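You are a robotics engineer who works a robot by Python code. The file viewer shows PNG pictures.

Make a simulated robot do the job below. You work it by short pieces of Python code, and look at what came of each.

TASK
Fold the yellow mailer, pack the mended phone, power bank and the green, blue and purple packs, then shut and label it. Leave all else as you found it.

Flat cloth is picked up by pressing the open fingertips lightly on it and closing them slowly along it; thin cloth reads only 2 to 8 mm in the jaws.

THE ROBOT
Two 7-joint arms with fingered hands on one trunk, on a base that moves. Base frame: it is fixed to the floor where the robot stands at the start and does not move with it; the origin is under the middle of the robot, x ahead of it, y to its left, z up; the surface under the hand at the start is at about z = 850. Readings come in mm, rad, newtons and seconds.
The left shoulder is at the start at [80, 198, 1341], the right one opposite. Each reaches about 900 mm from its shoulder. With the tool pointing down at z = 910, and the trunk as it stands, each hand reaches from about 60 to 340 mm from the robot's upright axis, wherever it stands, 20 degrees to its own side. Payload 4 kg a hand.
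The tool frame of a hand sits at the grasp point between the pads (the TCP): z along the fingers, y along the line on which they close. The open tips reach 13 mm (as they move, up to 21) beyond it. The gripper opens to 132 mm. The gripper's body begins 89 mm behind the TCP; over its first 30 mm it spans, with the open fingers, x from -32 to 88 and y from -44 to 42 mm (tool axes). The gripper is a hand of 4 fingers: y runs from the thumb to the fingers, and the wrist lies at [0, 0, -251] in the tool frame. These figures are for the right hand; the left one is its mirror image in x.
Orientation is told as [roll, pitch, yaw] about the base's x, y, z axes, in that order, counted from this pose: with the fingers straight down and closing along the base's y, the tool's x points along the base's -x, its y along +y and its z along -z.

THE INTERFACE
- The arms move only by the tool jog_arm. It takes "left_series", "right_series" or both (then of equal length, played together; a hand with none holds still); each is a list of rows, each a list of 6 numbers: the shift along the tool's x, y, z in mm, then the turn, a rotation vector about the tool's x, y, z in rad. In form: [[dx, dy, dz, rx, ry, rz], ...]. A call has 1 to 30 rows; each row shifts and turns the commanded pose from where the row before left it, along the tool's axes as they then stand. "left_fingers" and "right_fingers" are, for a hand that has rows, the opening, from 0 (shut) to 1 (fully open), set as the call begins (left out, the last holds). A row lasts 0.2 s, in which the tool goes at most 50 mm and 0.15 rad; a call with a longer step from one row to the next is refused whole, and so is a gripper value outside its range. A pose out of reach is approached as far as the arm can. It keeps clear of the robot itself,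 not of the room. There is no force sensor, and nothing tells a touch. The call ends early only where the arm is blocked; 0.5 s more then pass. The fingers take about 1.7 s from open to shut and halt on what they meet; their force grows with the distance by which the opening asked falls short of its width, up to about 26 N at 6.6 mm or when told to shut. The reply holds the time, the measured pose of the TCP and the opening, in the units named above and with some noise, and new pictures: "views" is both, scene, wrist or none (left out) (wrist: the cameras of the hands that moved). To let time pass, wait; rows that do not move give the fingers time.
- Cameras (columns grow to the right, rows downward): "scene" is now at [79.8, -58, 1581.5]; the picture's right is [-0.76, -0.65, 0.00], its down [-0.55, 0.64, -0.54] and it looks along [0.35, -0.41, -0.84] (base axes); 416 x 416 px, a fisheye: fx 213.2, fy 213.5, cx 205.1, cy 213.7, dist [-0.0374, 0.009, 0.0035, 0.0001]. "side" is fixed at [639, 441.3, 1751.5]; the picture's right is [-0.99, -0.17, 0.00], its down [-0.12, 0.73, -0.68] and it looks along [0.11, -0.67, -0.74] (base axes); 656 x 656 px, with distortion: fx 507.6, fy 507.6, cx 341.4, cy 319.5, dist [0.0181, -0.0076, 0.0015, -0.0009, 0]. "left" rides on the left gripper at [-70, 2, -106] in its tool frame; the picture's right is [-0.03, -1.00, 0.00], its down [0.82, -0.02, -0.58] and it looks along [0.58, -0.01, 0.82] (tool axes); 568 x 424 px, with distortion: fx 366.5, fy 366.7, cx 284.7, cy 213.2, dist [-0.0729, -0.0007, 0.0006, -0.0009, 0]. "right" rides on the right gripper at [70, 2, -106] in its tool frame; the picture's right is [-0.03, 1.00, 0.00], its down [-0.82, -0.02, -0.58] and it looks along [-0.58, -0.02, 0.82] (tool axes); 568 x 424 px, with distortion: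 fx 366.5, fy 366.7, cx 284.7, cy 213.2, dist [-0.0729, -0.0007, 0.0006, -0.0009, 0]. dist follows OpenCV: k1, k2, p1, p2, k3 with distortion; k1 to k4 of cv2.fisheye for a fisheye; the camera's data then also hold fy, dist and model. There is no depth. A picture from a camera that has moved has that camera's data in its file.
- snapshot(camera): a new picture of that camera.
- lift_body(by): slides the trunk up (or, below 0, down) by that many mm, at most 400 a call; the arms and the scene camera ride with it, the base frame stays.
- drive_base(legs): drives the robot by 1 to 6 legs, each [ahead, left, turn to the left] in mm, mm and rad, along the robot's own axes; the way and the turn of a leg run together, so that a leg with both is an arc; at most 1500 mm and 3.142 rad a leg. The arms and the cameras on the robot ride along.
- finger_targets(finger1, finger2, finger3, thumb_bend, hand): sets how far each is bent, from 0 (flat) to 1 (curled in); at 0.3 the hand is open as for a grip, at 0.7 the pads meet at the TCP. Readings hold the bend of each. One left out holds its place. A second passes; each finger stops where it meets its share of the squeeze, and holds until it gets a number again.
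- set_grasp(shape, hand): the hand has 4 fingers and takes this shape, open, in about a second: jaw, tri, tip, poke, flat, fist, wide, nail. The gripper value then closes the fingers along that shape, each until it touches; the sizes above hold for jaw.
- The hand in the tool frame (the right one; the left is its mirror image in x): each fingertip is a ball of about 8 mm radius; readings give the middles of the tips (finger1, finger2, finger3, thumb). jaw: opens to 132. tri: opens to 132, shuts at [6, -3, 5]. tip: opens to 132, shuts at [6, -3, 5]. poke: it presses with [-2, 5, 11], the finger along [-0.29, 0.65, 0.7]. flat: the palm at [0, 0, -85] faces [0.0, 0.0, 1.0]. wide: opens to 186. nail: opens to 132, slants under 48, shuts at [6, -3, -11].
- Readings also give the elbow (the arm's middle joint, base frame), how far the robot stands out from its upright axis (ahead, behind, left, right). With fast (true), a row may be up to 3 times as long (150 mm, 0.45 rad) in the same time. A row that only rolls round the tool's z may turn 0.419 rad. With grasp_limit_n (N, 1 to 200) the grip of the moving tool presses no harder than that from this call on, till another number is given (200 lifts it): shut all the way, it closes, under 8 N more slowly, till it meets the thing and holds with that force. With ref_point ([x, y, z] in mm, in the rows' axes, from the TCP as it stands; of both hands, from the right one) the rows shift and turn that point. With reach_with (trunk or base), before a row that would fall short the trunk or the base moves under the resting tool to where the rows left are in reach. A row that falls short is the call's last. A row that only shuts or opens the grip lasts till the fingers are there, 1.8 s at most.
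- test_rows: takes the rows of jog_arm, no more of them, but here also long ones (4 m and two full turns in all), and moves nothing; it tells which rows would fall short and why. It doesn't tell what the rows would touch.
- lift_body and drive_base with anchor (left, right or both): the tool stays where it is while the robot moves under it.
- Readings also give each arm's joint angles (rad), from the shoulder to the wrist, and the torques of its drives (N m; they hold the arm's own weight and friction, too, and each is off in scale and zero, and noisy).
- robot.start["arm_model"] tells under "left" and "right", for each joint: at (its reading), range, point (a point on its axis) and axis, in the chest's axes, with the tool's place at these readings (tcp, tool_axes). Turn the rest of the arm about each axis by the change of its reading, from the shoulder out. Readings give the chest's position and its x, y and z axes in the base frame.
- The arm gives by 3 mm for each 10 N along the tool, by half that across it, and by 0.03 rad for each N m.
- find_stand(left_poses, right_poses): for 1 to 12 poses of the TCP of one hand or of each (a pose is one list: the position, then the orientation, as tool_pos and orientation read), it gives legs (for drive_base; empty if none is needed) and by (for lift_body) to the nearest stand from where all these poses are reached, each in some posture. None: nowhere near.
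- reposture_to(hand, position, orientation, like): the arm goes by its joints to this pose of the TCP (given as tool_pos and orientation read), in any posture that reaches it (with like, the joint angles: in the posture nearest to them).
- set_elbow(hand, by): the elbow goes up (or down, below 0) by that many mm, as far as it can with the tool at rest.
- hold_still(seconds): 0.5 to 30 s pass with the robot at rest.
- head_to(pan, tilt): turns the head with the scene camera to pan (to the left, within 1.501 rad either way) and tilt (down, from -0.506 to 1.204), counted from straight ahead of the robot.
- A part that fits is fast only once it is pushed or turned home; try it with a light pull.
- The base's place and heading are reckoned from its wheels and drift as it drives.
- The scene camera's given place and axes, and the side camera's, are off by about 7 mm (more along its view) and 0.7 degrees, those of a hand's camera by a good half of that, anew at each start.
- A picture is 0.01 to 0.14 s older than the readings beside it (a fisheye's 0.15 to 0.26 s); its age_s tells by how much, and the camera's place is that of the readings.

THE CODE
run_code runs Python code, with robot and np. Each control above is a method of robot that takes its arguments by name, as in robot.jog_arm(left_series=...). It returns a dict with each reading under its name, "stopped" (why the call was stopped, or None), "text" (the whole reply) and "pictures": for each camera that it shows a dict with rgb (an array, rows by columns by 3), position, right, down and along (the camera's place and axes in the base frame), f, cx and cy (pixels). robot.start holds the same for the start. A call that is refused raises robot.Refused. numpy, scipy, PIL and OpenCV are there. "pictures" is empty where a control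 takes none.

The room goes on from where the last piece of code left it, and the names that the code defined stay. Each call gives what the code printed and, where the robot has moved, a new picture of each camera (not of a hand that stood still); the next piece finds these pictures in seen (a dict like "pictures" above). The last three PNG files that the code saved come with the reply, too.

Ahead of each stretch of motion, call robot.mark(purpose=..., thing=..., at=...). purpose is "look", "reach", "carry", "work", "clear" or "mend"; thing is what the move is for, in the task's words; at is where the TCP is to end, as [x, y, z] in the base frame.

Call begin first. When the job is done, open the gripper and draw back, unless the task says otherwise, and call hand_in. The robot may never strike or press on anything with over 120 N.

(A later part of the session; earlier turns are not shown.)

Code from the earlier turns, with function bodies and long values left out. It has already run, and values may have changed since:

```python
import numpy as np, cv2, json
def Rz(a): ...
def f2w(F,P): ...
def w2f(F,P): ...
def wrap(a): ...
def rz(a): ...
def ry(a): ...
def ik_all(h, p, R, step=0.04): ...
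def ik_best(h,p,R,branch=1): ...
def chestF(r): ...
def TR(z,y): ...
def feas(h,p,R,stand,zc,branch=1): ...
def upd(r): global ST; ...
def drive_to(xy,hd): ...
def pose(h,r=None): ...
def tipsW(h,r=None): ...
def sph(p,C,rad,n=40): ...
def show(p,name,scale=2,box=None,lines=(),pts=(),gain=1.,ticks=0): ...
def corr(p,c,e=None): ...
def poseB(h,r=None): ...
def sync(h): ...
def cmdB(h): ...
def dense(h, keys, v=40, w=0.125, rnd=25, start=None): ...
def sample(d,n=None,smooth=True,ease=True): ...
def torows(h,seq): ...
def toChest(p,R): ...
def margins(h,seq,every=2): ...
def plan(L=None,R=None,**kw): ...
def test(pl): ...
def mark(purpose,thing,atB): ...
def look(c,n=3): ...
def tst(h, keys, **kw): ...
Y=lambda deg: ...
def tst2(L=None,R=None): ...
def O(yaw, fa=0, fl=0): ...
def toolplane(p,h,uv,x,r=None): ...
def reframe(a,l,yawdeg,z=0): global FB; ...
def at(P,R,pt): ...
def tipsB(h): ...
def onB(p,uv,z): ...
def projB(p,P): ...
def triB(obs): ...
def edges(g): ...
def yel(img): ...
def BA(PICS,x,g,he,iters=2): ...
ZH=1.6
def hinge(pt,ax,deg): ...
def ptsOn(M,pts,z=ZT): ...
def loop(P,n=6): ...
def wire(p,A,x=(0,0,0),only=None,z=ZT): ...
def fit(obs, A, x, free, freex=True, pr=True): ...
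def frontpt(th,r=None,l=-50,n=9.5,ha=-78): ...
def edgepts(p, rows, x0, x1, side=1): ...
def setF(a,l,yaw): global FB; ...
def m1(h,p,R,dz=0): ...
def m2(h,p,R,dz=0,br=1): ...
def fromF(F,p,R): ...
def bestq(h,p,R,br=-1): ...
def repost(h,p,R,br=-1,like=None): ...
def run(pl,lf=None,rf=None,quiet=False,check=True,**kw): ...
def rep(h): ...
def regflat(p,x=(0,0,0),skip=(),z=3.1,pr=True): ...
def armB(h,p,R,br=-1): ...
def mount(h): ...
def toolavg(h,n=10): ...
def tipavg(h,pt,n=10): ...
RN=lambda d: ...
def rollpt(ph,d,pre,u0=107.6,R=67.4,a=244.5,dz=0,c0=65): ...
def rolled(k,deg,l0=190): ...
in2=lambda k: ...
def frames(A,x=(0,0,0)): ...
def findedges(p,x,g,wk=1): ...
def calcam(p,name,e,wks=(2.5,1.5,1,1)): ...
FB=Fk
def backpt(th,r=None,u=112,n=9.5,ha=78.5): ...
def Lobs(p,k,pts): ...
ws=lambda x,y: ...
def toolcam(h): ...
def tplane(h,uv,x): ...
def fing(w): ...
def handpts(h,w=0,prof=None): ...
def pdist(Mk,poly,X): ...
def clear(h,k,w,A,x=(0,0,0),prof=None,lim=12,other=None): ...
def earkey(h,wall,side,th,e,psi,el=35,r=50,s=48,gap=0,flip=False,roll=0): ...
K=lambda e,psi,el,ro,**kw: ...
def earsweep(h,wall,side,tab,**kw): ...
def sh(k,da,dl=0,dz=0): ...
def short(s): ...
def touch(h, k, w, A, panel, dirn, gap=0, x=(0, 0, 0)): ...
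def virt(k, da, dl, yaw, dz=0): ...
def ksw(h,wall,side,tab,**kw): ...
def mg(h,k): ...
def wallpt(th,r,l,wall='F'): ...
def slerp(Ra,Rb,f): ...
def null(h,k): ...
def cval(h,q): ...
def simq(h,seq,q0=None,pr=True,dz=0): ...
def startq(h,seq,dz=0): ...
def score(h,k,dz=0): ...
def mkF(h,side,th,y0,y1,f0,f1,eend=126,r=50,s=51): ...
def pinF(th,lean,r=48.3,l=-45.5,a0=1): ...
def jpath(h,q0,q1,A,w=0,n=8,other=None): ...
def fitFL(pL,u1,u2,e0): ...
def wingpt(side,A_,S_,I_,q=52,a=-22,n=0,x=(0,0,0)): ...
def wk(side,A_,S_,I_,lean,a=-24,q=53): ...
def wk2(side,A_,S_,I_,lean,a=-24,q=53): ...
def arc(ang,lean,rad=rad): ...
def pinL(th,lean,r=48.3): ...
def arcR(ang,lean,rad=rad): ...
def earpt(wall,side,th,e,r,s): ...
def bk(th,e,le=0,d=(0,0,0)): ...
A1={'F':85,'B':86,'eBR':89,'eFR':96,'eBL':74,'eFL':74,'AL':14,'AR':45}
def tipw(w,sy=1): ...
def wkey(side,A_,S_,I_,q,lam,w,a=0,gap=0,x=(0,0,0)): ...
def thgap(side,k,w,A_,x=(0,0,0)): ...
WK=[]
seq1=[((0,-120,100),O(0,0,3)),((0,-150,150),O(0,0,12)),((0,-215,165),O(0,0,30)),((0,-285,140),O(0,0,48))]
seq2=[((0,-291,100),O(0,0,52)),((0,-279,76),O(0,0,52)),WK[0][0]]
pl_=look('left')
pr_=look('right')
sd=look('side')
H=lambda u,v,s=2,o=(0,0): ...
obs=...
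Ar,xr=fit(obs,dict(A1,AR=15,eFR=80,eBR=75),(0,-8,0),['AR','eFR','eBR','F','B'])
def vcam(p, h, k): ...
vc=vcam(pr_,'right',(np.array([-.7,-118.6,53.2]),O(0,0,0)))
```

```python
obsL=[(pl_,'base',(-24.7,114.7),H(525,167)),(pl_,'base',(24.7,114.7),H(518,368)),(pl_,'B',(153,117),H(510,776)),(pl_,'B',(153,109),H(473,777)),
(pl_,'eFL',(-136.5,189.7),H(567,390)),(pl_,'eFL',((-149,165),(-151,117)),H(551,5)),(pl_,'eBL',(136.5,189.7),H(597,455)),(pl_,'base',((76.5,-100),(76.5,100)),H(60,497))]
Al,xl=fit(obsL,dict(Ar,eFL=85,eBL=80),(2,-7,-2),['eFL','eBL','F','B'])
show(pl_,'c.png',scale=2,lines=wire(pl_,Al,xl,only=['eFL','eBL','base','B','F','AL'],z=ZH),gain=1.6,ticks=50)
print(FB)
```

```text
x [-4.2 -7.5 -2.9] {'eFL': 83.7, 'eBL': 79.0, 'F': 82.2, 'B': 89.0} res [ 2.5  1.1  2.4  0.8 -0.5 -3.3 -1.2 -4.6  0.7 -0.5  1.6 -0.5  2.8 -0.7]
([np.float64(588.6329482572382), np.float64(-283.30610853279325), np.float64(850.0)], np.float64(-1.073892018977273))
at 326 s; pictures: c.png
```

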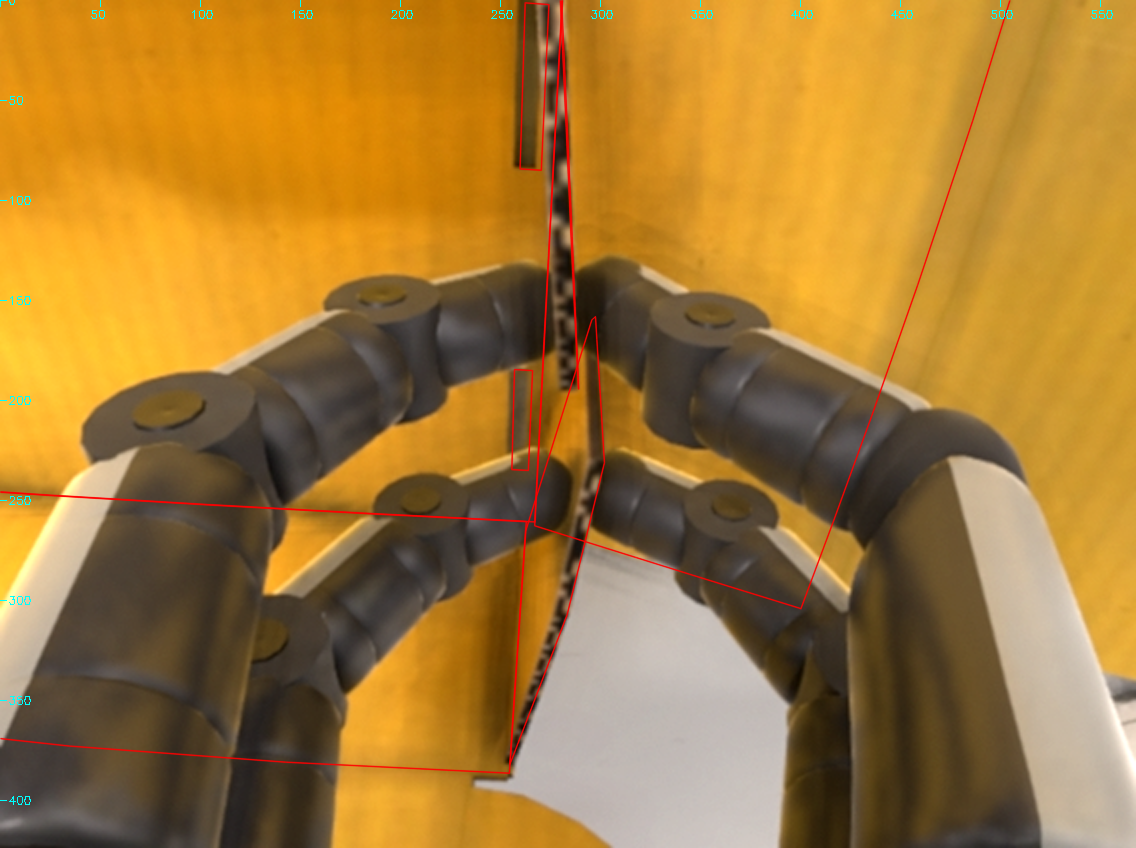

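```python
reframe(-3,-7.6,-2.7)
A1.update(F=84,B=89.5,eFR=63,eBR=64,AR=6.6,eFL=83,eBL=79,AL=21)
rep('left');rep('right')
Rq=O(0,0,-7.5);w=100
kP=at((0,-122,26),Rq,tipw(w,-1));print(kP[0],kP[0]+Rq@tipw(w))
seq=[((0,-240,118),O(0,0,30)),((0,-150,108),O(0,0,3)),((0,-112,70),O(0,0,-5)),((0,-106,36),Rq),((0,-90,kP[0][2]+5),Rq,18),((0,kP[0][1],kP[0][2]+4),Rq,18),(kP[0]-[0,0,4],Rq,8)]
p1=plan(R=seq,v=38)['right']
for k in p1: print(k[0].round(0),clear('right',k,w,A1,lim=12,other=(poseB('left'),0)))
simq('right',p1);print(short(tst2(R=[p1[i] for i in (3,6,-1)])))
```

```text
left at [  0.6 122.5  57.4] err [-2.1  0.1  1.9] rot [ 0.005 -0.005 -0.005] w 10.1 q [-0.1  -0.12  1.08  0.75  0.72 -2.11 -0.8 ] chest 1386.5
right at [  15.3 -284.4   99.5] err [-1.  -1.4 -0.5] rot [ 0.002 -0.004 -0.002] w 45.1 q [ 0.55  0.12  0.92  0.45  1.77 -2.45 -1.02] chest 1386.5
[  0.         -63.63755256  23.35958283] [ 0.         -6.58036705 10.80471705]
[  14. -280.  103.] 
[   8. -270.  110.] 
[   2. -257.  116.] 
[   0. -241.  118.] 
[   0. -223.  118.] 
[   0. -201.  116.] 
[   0. -176.  113.] 
[   0. -152.  108.] 
[   0. -123.   88.] 
[   0. -109.   53.] eFR:th.0.75 6.1, eBR:f3.0.5 9.0
[   0. -100.   31.] eFR:th.1.25 -7.7, eBR:f3.1.25 -4.5, base:f1.0 7.8, table:f1.0 10.7
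[  0. -82.  28.] eBR:f3.0 -4.4, eFR:th.0 -2.2, base:f1.0 4.6, table:f1.0 7.5
[  0. -64.  28.] base:f1.0 4.1, table:f1.0 7.0, eBR:f3.0 11.6, HAND wrist-wrist 36
[  0. -64.  23.] base:f1.0 -0.9, table:f1.0 2.0, eBR:f3.0 11.9, HAND wrist-wrist 36
[  0. -64.  19.] base:f1.0 -4.1, table:f1.0 -1.2, AR:f3.0 10.7, eBR:f3.0 11.9, HAND wrist-wrist 37
right margin 0.42 0.42 0.43 0.46 0.48 0.47 0.48 0.50 0.55 0.65 0.72 0.74 0.71 0.72 0.71 
   body 212 191 174 164 162 164 170 178 188 194 198 200 202 203 203 
   end [-0.43  0.1   0.77  0.74  0.59 -2.07 -0.36]
every row is in reach
at 326 s; pictures: scene, side
```

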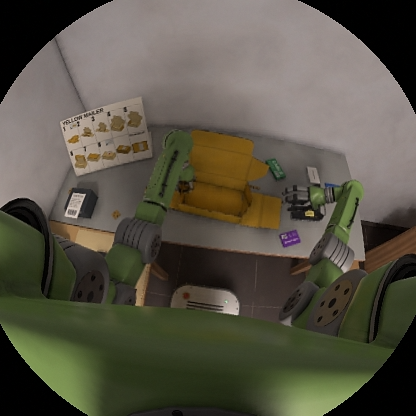

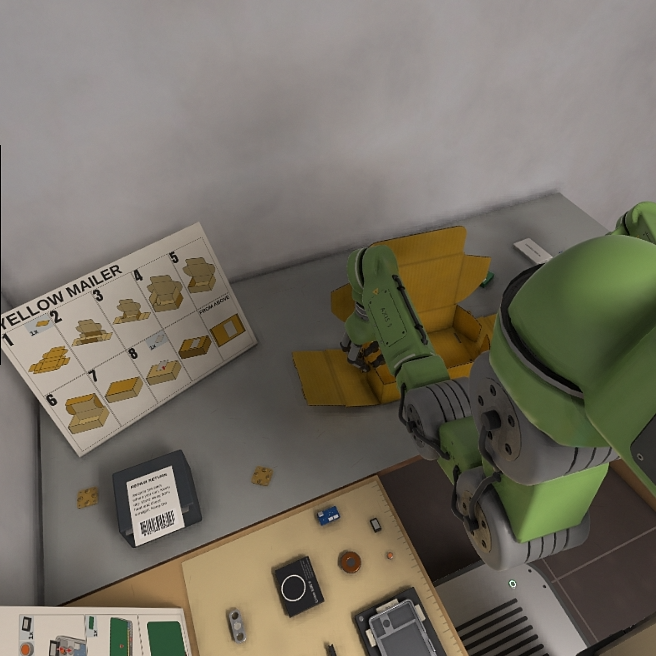

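```python
w=84;Rq=O(0,0,-8)
kP=at((0,-126,25),Rq,tipw(w,-1));print(kP[0],kP[0]+Rq@tipw(w))
seq=[((0,-240,116),O(0,0,30)),((0,-155,108),O(0,0,3)),((0,-125,72),O(0,0,-5)),((0,-120,38),Rq),((0,-100,kP[0][2]+5),Rq,18),((0,kP[0][1],kP[0][2]+4),Rq,18),(kP[0]-[0,0,4.5],Rq,8)]
p1=plan(R=seq,v=38)
for k in p1['right'][7:]: print(k[0].round(0),clear('right',k,w,A1,lim=12,other=(poseB('left'),0)))
mark('reach','right ears and base of the mailer',kP[0])
r=run(p1,rf=w/132)
rep('left');print(tipsB('right').round(1))
pr_=look('right');show(pr_,'b.png',scale=2,lines=wire(pr_,dict(A1,eFR=92,eBR=92,AR=14),(0,0,0),only=['AR','IR','SR','base','B','eFR','eBR'],z=ZH),gain=1.3,ticks=50)
pl_=look('left');show(pl_,'c.png',scale=2,lines=wire(pl_,A1,(0,0,0),only=['eFL','eBL','base','B','F','AL'],z=ZH),gain=1.6,ticks=50)
```

```text
[  0.         -75.48207608  22.94930667] [  0.         -26.35588316  10.99593265]
[   0. -156.  108.] 
[   0. -131.   84.] 
[   0. -122.   47.] 
[   0. -111.   31.] eFR:th.1.5 -1.5, eBR:f3.1.25 1.9, base:f1.0 8.0, table:f1.0 10.9
[  0. -93.  28.] eBR:f3.1 -8.8, eFR:th.1 -5.6, base:f1.0 4.8, table:f1.0 7.7
[  0. -76.  27.] base:f1.0 4.2, eBR:f3.1 6.7, table:f1.0 7.1, eFR:th.1 9.8
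[  0. -75.  22.] base:f1.0 -1.1, table:f1.0 1.8, eBR:f3.1 6.8, eFR:th.1 9.7, AR:f3.0 12.0
[  0. -75.  18.] base:f1.0 -4.4, table:f1.0 -1.5, eBR:f3.1 6.8, AR:f3.0 8.7, eFR:th.1 9.5
right at [ -0.9 -75.5  23.2] err [-0.9 -0.1  4.8] rot [ 0.009 -0.005 -0.002] w 82.8 q [-0.42  0.04  0.89  0.68  0.57 -2.05 -0.38] chest 1386.3
left at [ -0.2 123.1  57.6] err [-2.9  0.7  2.1] rot [ 0.004 -0.006 -0.003] w 9.5 q [-0.1  -0.12  1.08  0.75  0.72 -2.11 -0.8 ] chest 1386.3
[[ -18.9  -27.6   11.4]
 [  17.   -28.1   12. ]
 [  16.9 -124.8   24.8]
 [ -19.2 -126.5   24.4]]
at 329 s; pictures: scene, right, side, b.png, c.png
```

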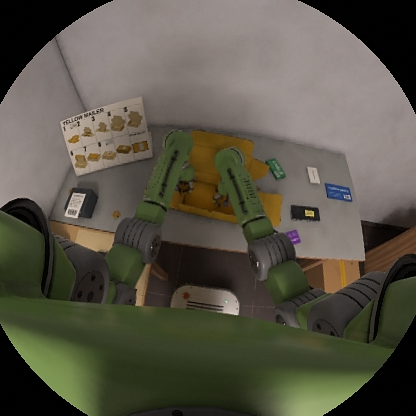

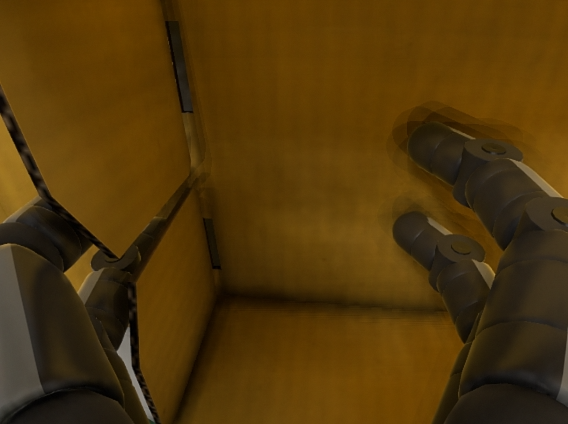

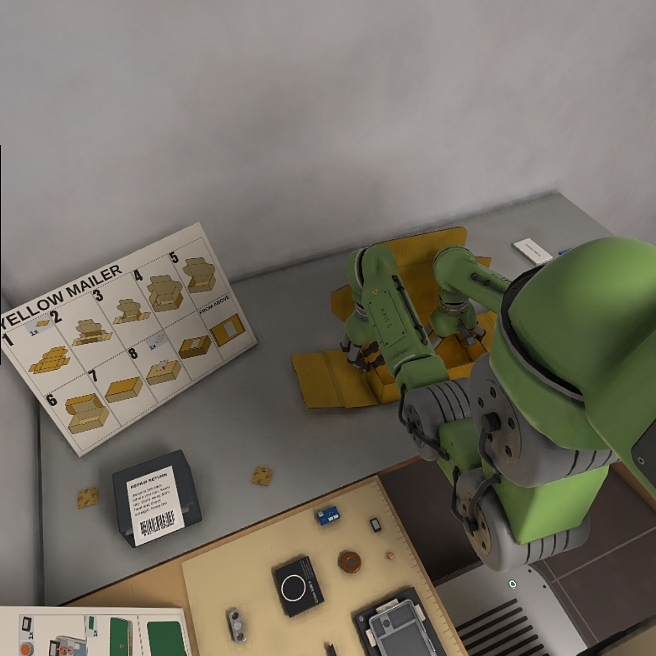

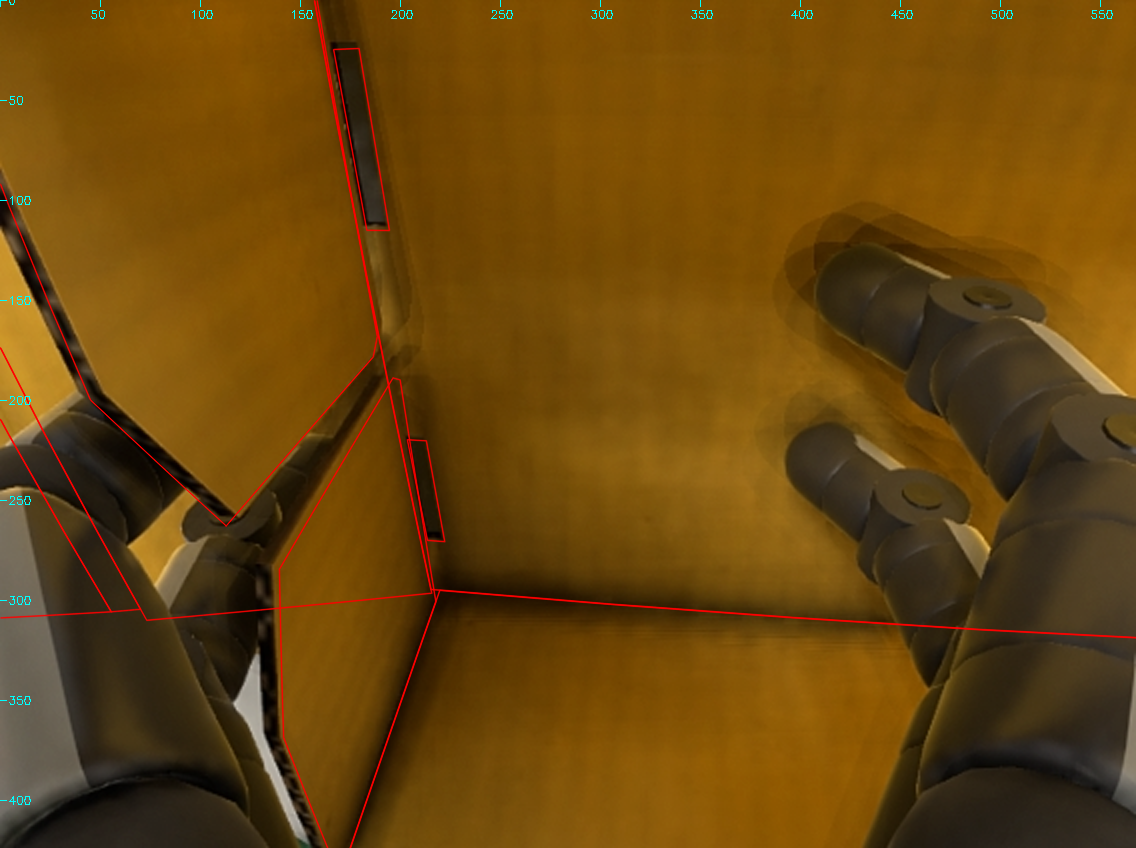

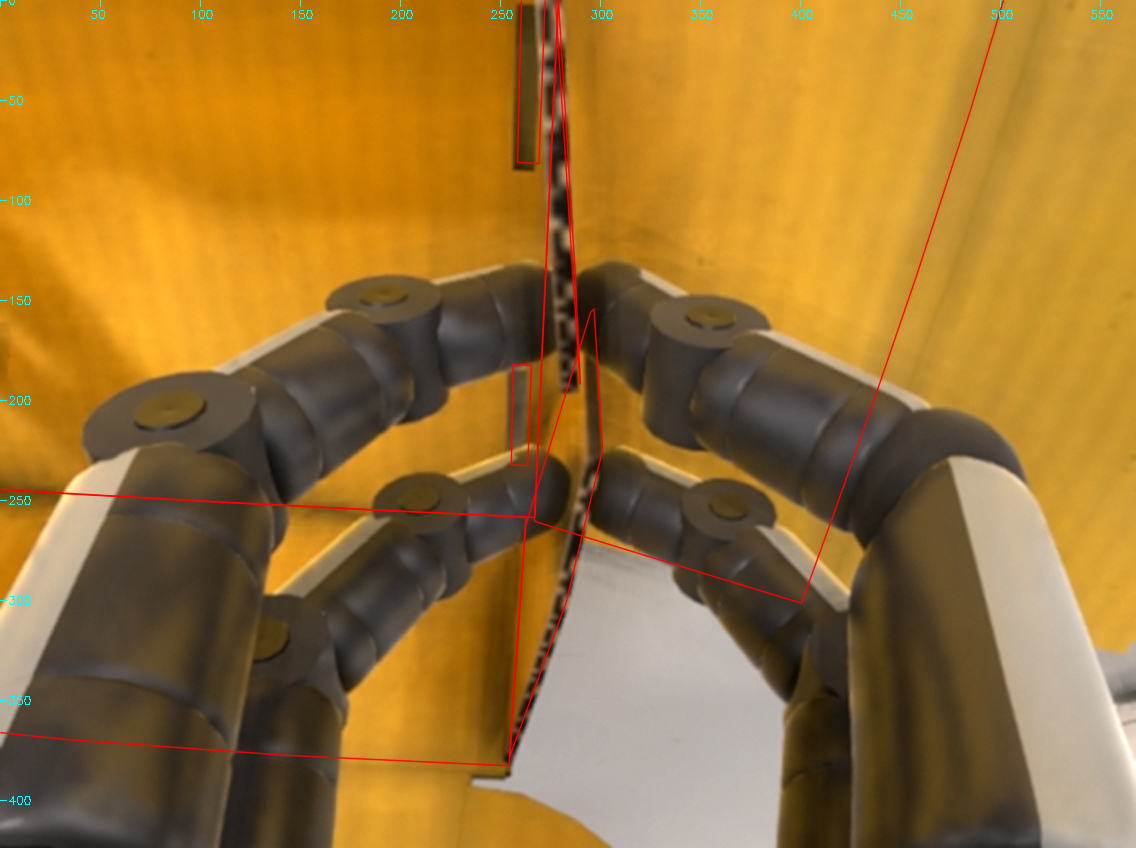

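```python
RLq=O(178.5,0,0)
mark('work','left ears of the mailer',(2.5,109.5,22))
r=run(plan(L=[((2.5,110,54),RLq,8),((2.5,109.5,40),RLq,8),((2.5,109.5,22),RLq,8)]))
rep('right');print(tipsB('left').round(1),r['left_joint torques'])
pl_=look('left');show(pl_,'c.png',scale=2,lines=wire(pl_,dict(A1,F=92,B=92,eFL=94,eBL=94),(0,0,0),only=['eFL','eBL','base','B','F','AL'],z=ZH),gain=1.8,ticks=50)
```

```text
left at [  3.7 110.2  34.2] err [ 1.2  0.7 12.2] rot [ 0.008 -0.007 -0.003] w 12.6 q [-0.13 -0.07  0.99  0.74  0.66 -2.02 -0.89] chest 1386.9
right at [ -0.7 -76.1  24.7] err [-0.7 -0.6  6.3] rot [ 0.014 -0.003 -0.004] w 83.9 q [-0.41  0.04  0.89  0.68  0.58 -2.05 -0.39] chest 1386.9
[[-14.4 105.9  32.5]
 [ 21.9 107.6  34.1]
 [ 22.3 122.   32.7]
 [-14.9 119.9  31.1]] [-2.74, 0.78, 3.12, 1.21, 0.65, 0.18, -0.05]
at 331 s; pictures: scene, left, side, c.png
```

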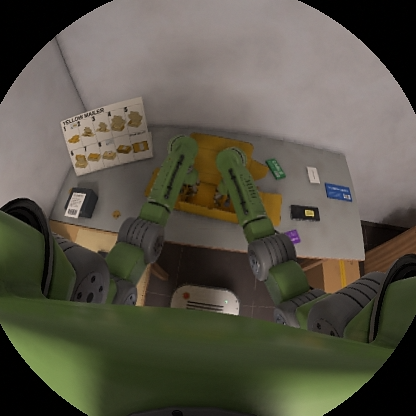

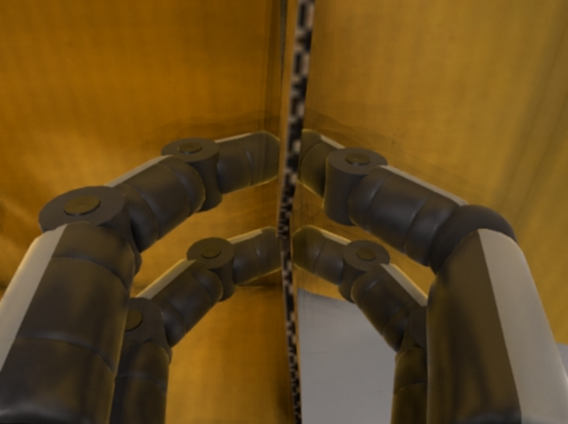

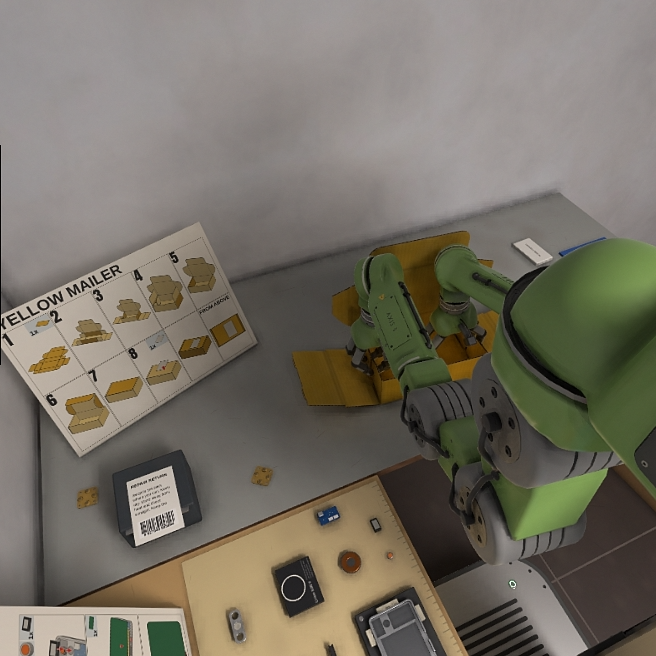

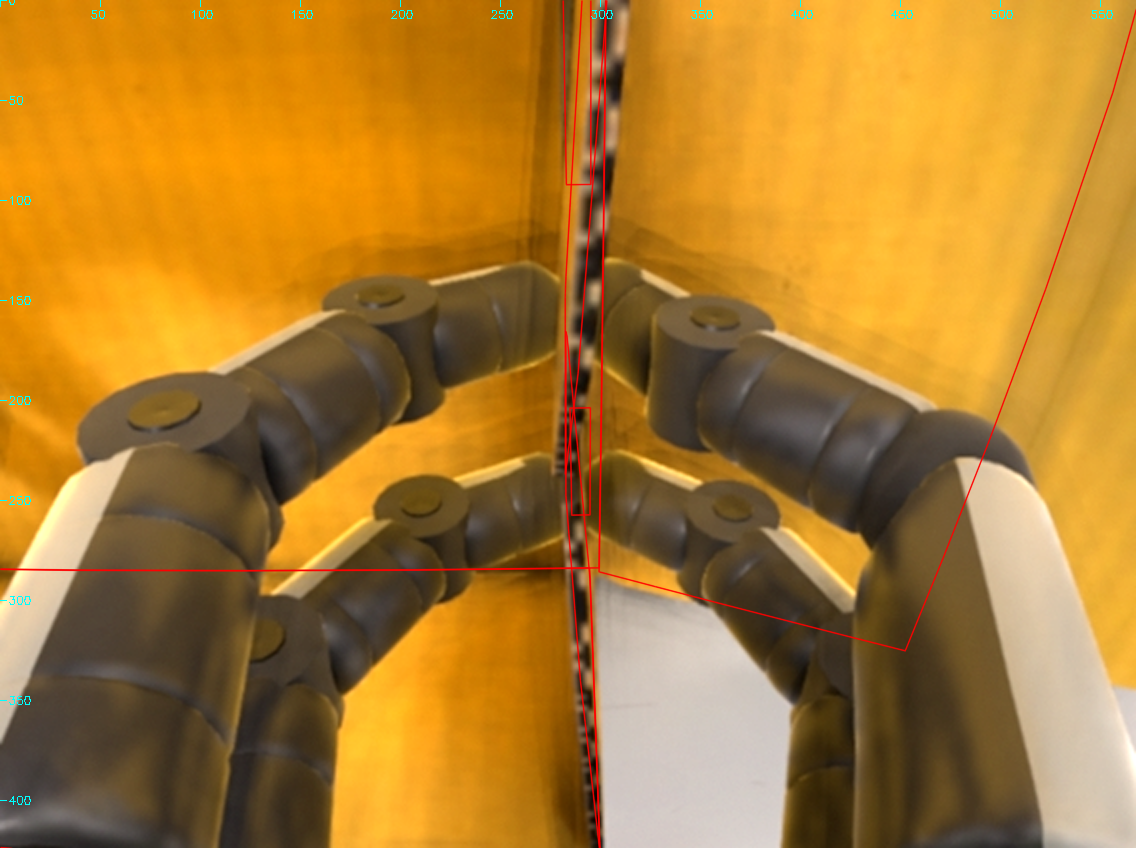

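```python
mark('work','left ears of the mailer',(2.5,109.5,17))
r=run(plan(L=[((2.0,109.5,11),RLq,5)]),lf=0,grasp_limit_n=5)
rep('right');print(tipsB('left').round(1),r['left_joint torques'])
pl_=look('left');show(pl_,'c.png',scale=2,lines=wire(pl_,dict(A1,F=92,B=92,eFL=94,eBL=94),(0,0,0),only=['eFL','eBL','base','B','F','AL'],z=ZH),gain=1.8,ticks=50)
pr_=look('right');show(pr_,'b.png',scale=2,lines=wire(pr_,dict(A1,F=92,B=92,eFR=92,eBR=91,AR=14),(0,0,0),only=['AR','IR','SR','base','B','eFR','eBR'],z=ZH),gain=1.6,ticks=50)
```

```text
left at [  1.  109.5  15. ] err [-1.  0.  4.] rot [ 0.006 -0.002 -0.003] w 11.0 q [-0.13 -0.06  0.95  0.73  0.64 -1.97 -0.91] chest 1386.8
right at [ -0.5 -75.8  24.7] err [-0.5 -0.4  6.3] rot [ 0.016 -0.004 -0.001] w 83.7 q [-0.41  0.04  0.89  0.68  0.58 -2.05 -0.39] chest 1386.8
[[-17.  104.5  11.9]
 [ 18.9 105.8  13.1]
 [ 19.6 121.7  11.9]
 [-17.2 119.2  12.2]] [-2.14, 4.91, 10.23, 4.54, 0.4, 0.05, -0.04]
at 332 s; pictures: scene, left, side, c.png, b.png
```

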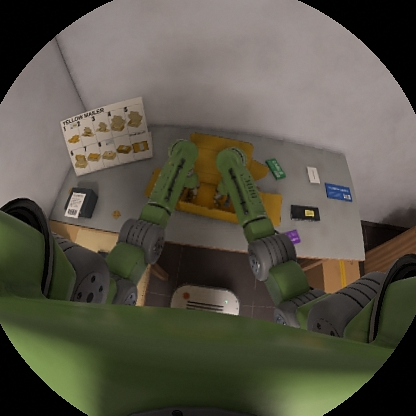

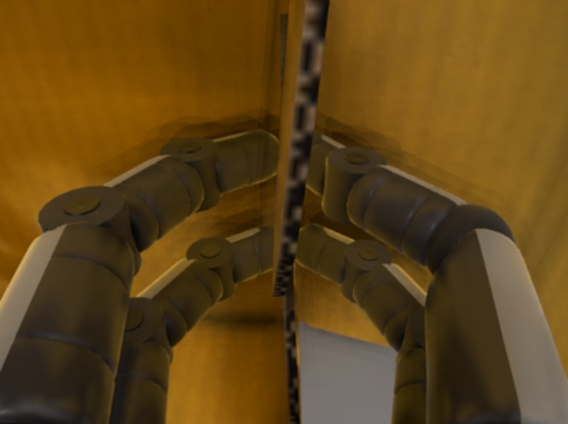

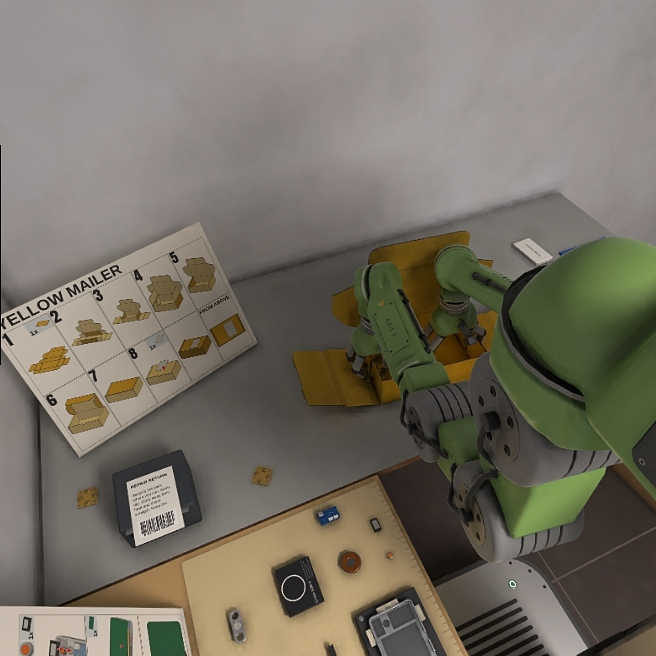

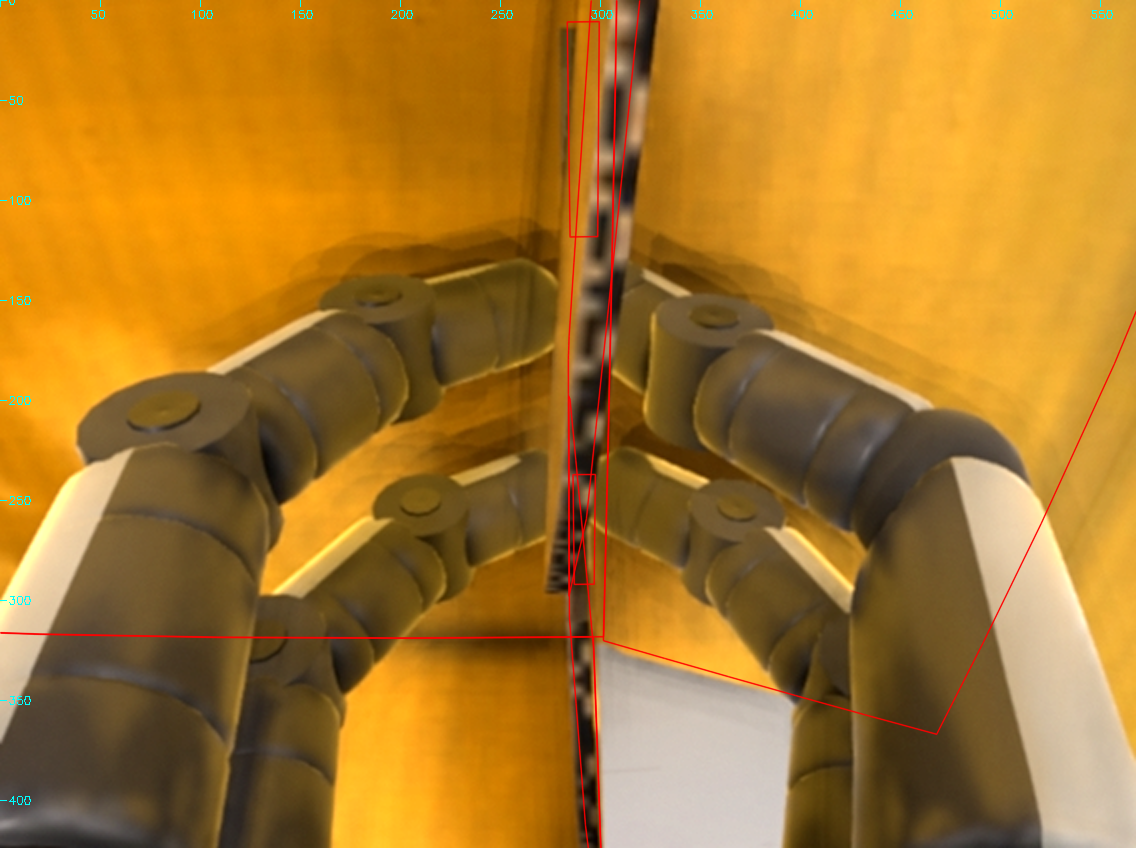

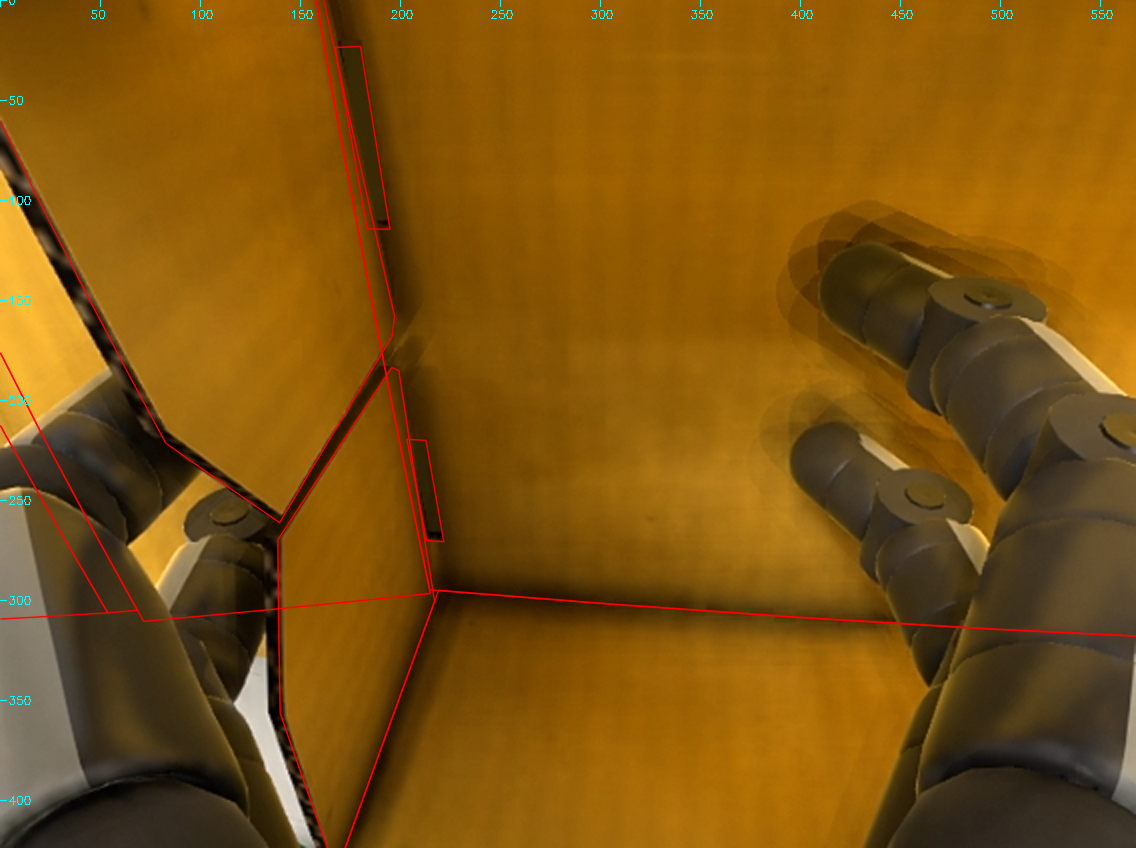

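```python
mark('work','front and back walls of the mailer',(2.5,109.5,35))
r=run(plan(L=[((2.5,109.5,34.5),RLq,6)]),lf=0,grasp_limit_n=7)
rep('right');print(tipsB('left').round(1),r['left_joint torques'])
Aq=dict(A1,F=75,B=75,eFL=94,eBL=94,eFR=92,eBR=91,AR=14)
pl_=look('left');show(pl_,'c.png',scale=2,lines=wire(pl_,Aq,(0,0,0),only=['eFL','eBL','base','B','F','AL'],z=ZH),gain=1.8,ticks=50)
pr_=look('right');show(pr_,'b.png',scale=2,lines=wire(pr_,Aq,(0,0,0),only=['AR','IR','SR','base','B','eFR','eBR'],z=ZH),gain=1.6,ticks=50)
sd=look('side');show(sd,'a.png',scale=4,box=(290,220,550,430),lines=wire(sd,Aq,(0,0,0),z=ZH),gain=1.5)
```

```text
left at [  0.3 109.2  36.3] err [-2.2 -0.3  1.8] rot [ 0.003  0.003 -0.   ] w 8.5 q [-0.13 -0.09  1.01  0.74  0.68 -2.04 -0.88] chest 1385.6
right at [  0.7 -75.2  24.7] err [0.7 0.3 6.3] rot [ 0.015  0.001 -0.001] w 84.0 q [-0.41  0.04  0.9   0.68  0.58 -2.05 -0.39] chest 1385.6
[[-17.5 103.4  33.5]
 [ 18.2 105.5  34.3]
 [ 18.8 121.4  33.1]
 [-18.5 119.6  33. ]] [-2.27, 9.02, 15.84, 7.56, 0.5, 0.4, -0.03]
at 335 s; pictures: scene, left, side, c.png, b.png, a.png
```

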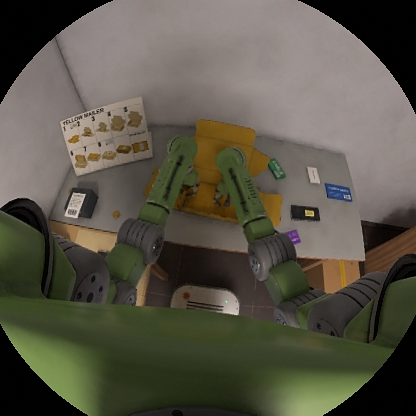

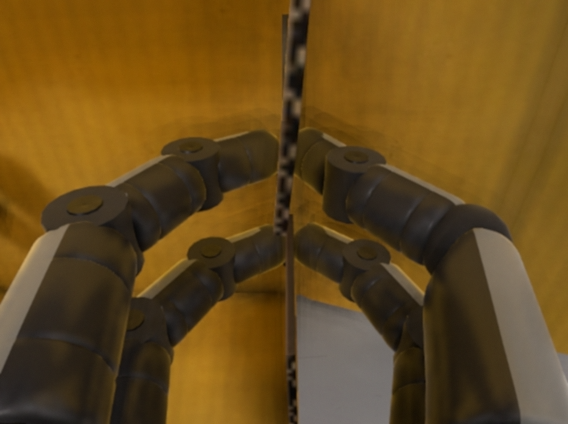

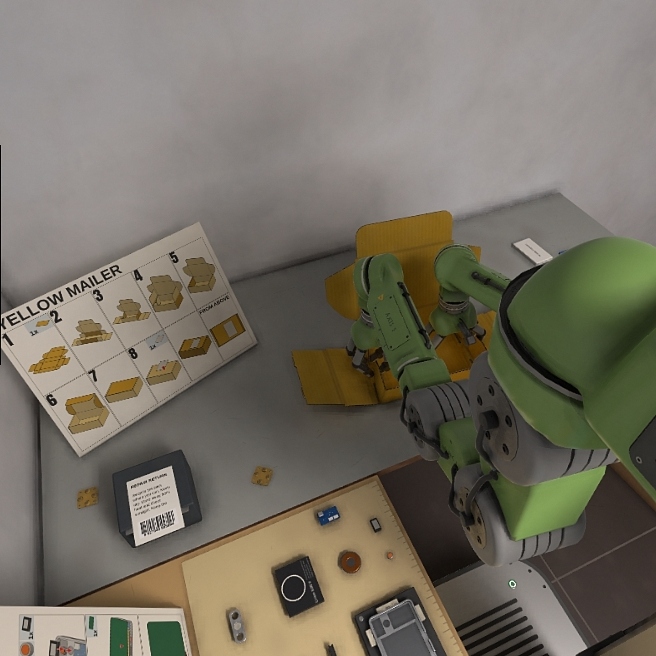

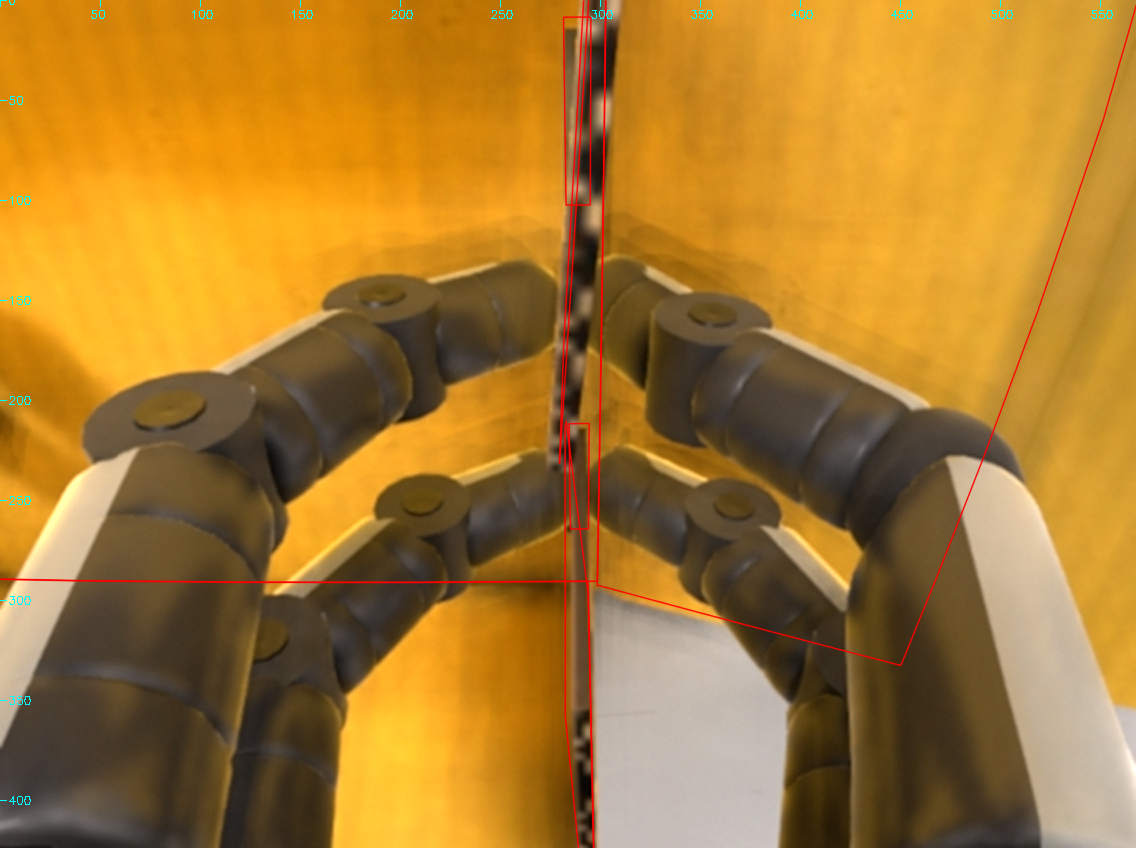

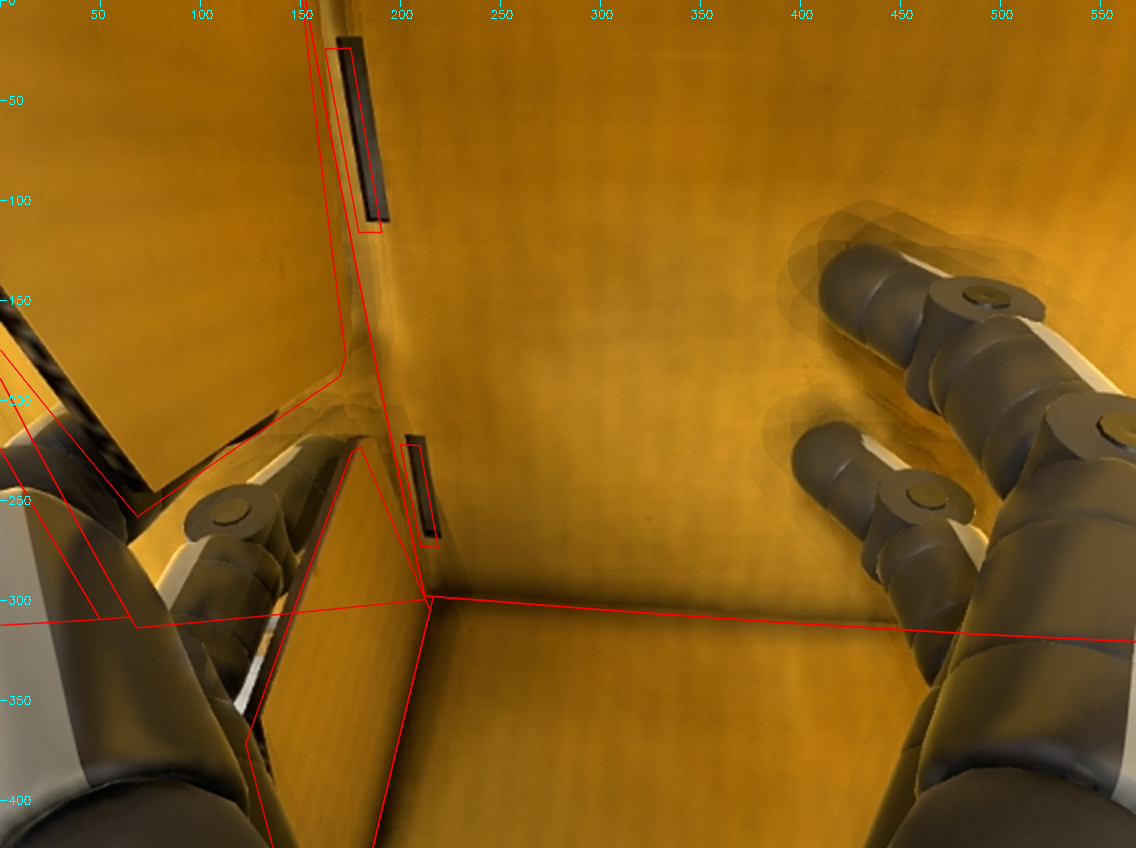

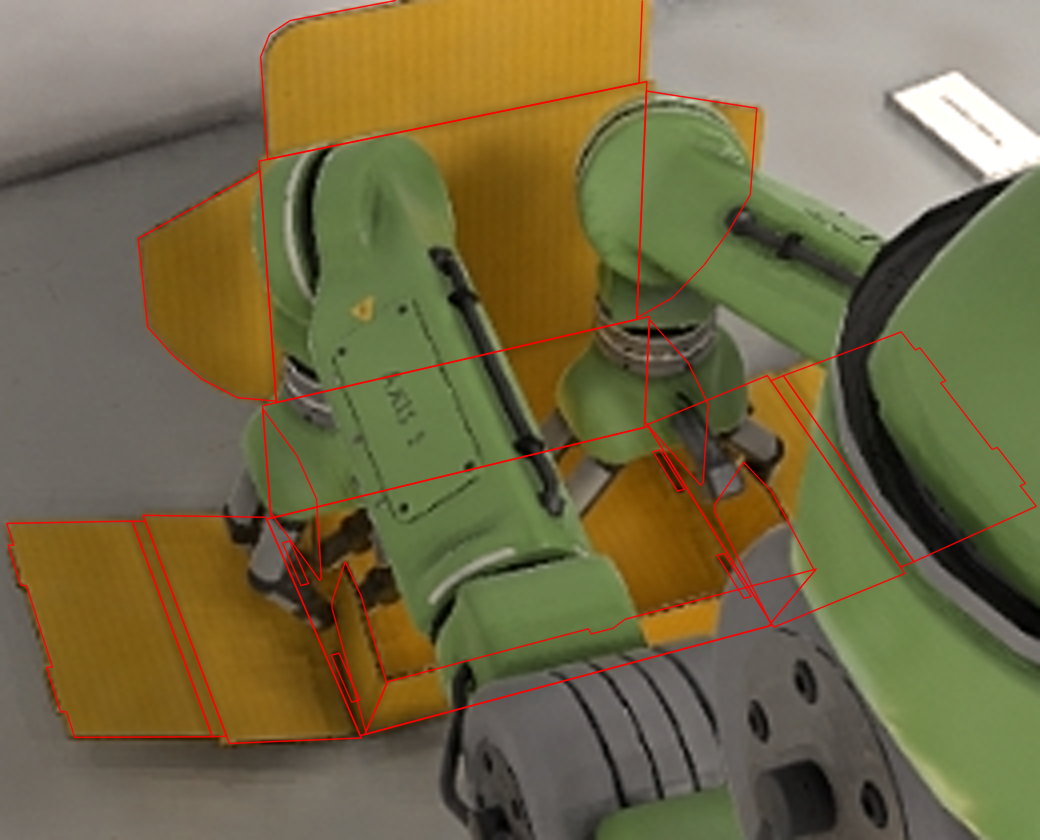

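```python
A1.update(F=75.5,B=75.5,eFL=94,eBL=94,eFR=65,eBR=65,AR=15)
seq=[((0,-80,30),O(0,0,-8),12),((0,-103,55),O(0,0,-5),18),((0,-124,92),O(0,0,0),25),((0,-175,118),O(0,0,12)),((0,-245,115),O(0,0,30)),((0,-300,90),O(0,0,45))]
p1=plan(R=seq,v=38)
for k in p1['right']: print(k[0].round(0),clear('right',k,84,A1,lim=12))
n=len(p1['right']);kL=cmdB('left')
p1['left']=[(kL[0]-[0,0,min(4,1.0*i)],kL[1]) for i in range(n)]
mark('reach','right wing of the mailer',seq[-1][0])
r=run(p1,lf=0,grasp_limit_n=200)
print(tipsB('left').round(1),r['left_joint torques'])
pl_=look('left');show(pl_,'c.png',scale=2,lines=wire(pl_,A1,(0,0,0),only=['eFL','eBL','base','B','F','AL'],z=ZH),gain=1.8,ticks=50)
pr_=look('right');show(pr_,'b.png',scale=2,lines=wire(pr_,A1,(0,0,0),only=['AR','IR','SR','base','B','eFR','eBR'],z=ZH),gain=1.3,ticks=50)
```

```text
[ -0. -76.  22.] base:f1.0 -1.2, table:f1.0 1.7, eBR:f3.0 8.1, eFR:th.0 8.1, AR:f3.0 10.2
[  0. -81.  31.] eBR:f3.0 5.0, eFR:th.0 5.0, base:f1.0 8.8, table:f1.0 11.7
[  0. -92.  43.] eBR:f3.0 -4.0, eFR:th.0 -4.0
[   0. -105.   58.] eBR:f3.0 0.1, eFR:th.0 0.1
[   0. -115.   79.] eBR:f3.0 11.4, eFR:th.0 11.4
[   0. -132.   99.] 
[   0. -163.  116.] 
[   0. -192.  118.] 
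[   0. -219.  117.] 
[   0. -245.  115.] 
[   0. -270.  108.] 
[   0. -292.   95.] 
[   0. -300.   90.] 
right at [  -1.6 -301.3   92. ] err [-1.6 -1.3  2. ] rot [-0.003  0.    -0.006] w 84.6 q [ 0.56 -0.04  1.05  0.55  1.65 -2.42 -1.  ] chest 1385.2
left at [  1.3 109.   34.9] err [-1.2 -0.5  4.4] rot [ 0.008 -0.001 -0.   ] w 8.6 q [-0.13 -0.09  1.02  0.72  0.67 -2.03 -0.88] chest 1385.2
[[-17.1 105.   32.5]
 [ 19.  107.   33.2]
 [ 20.3 119.7  32.2]
 [-17.4 117.4  32.1]] [-1.99, 6.82, 12.34, 5.86, 0.4, 0.29, -0.09]
at 338 s; pictures: scene, right, side, c.png, b.png
```

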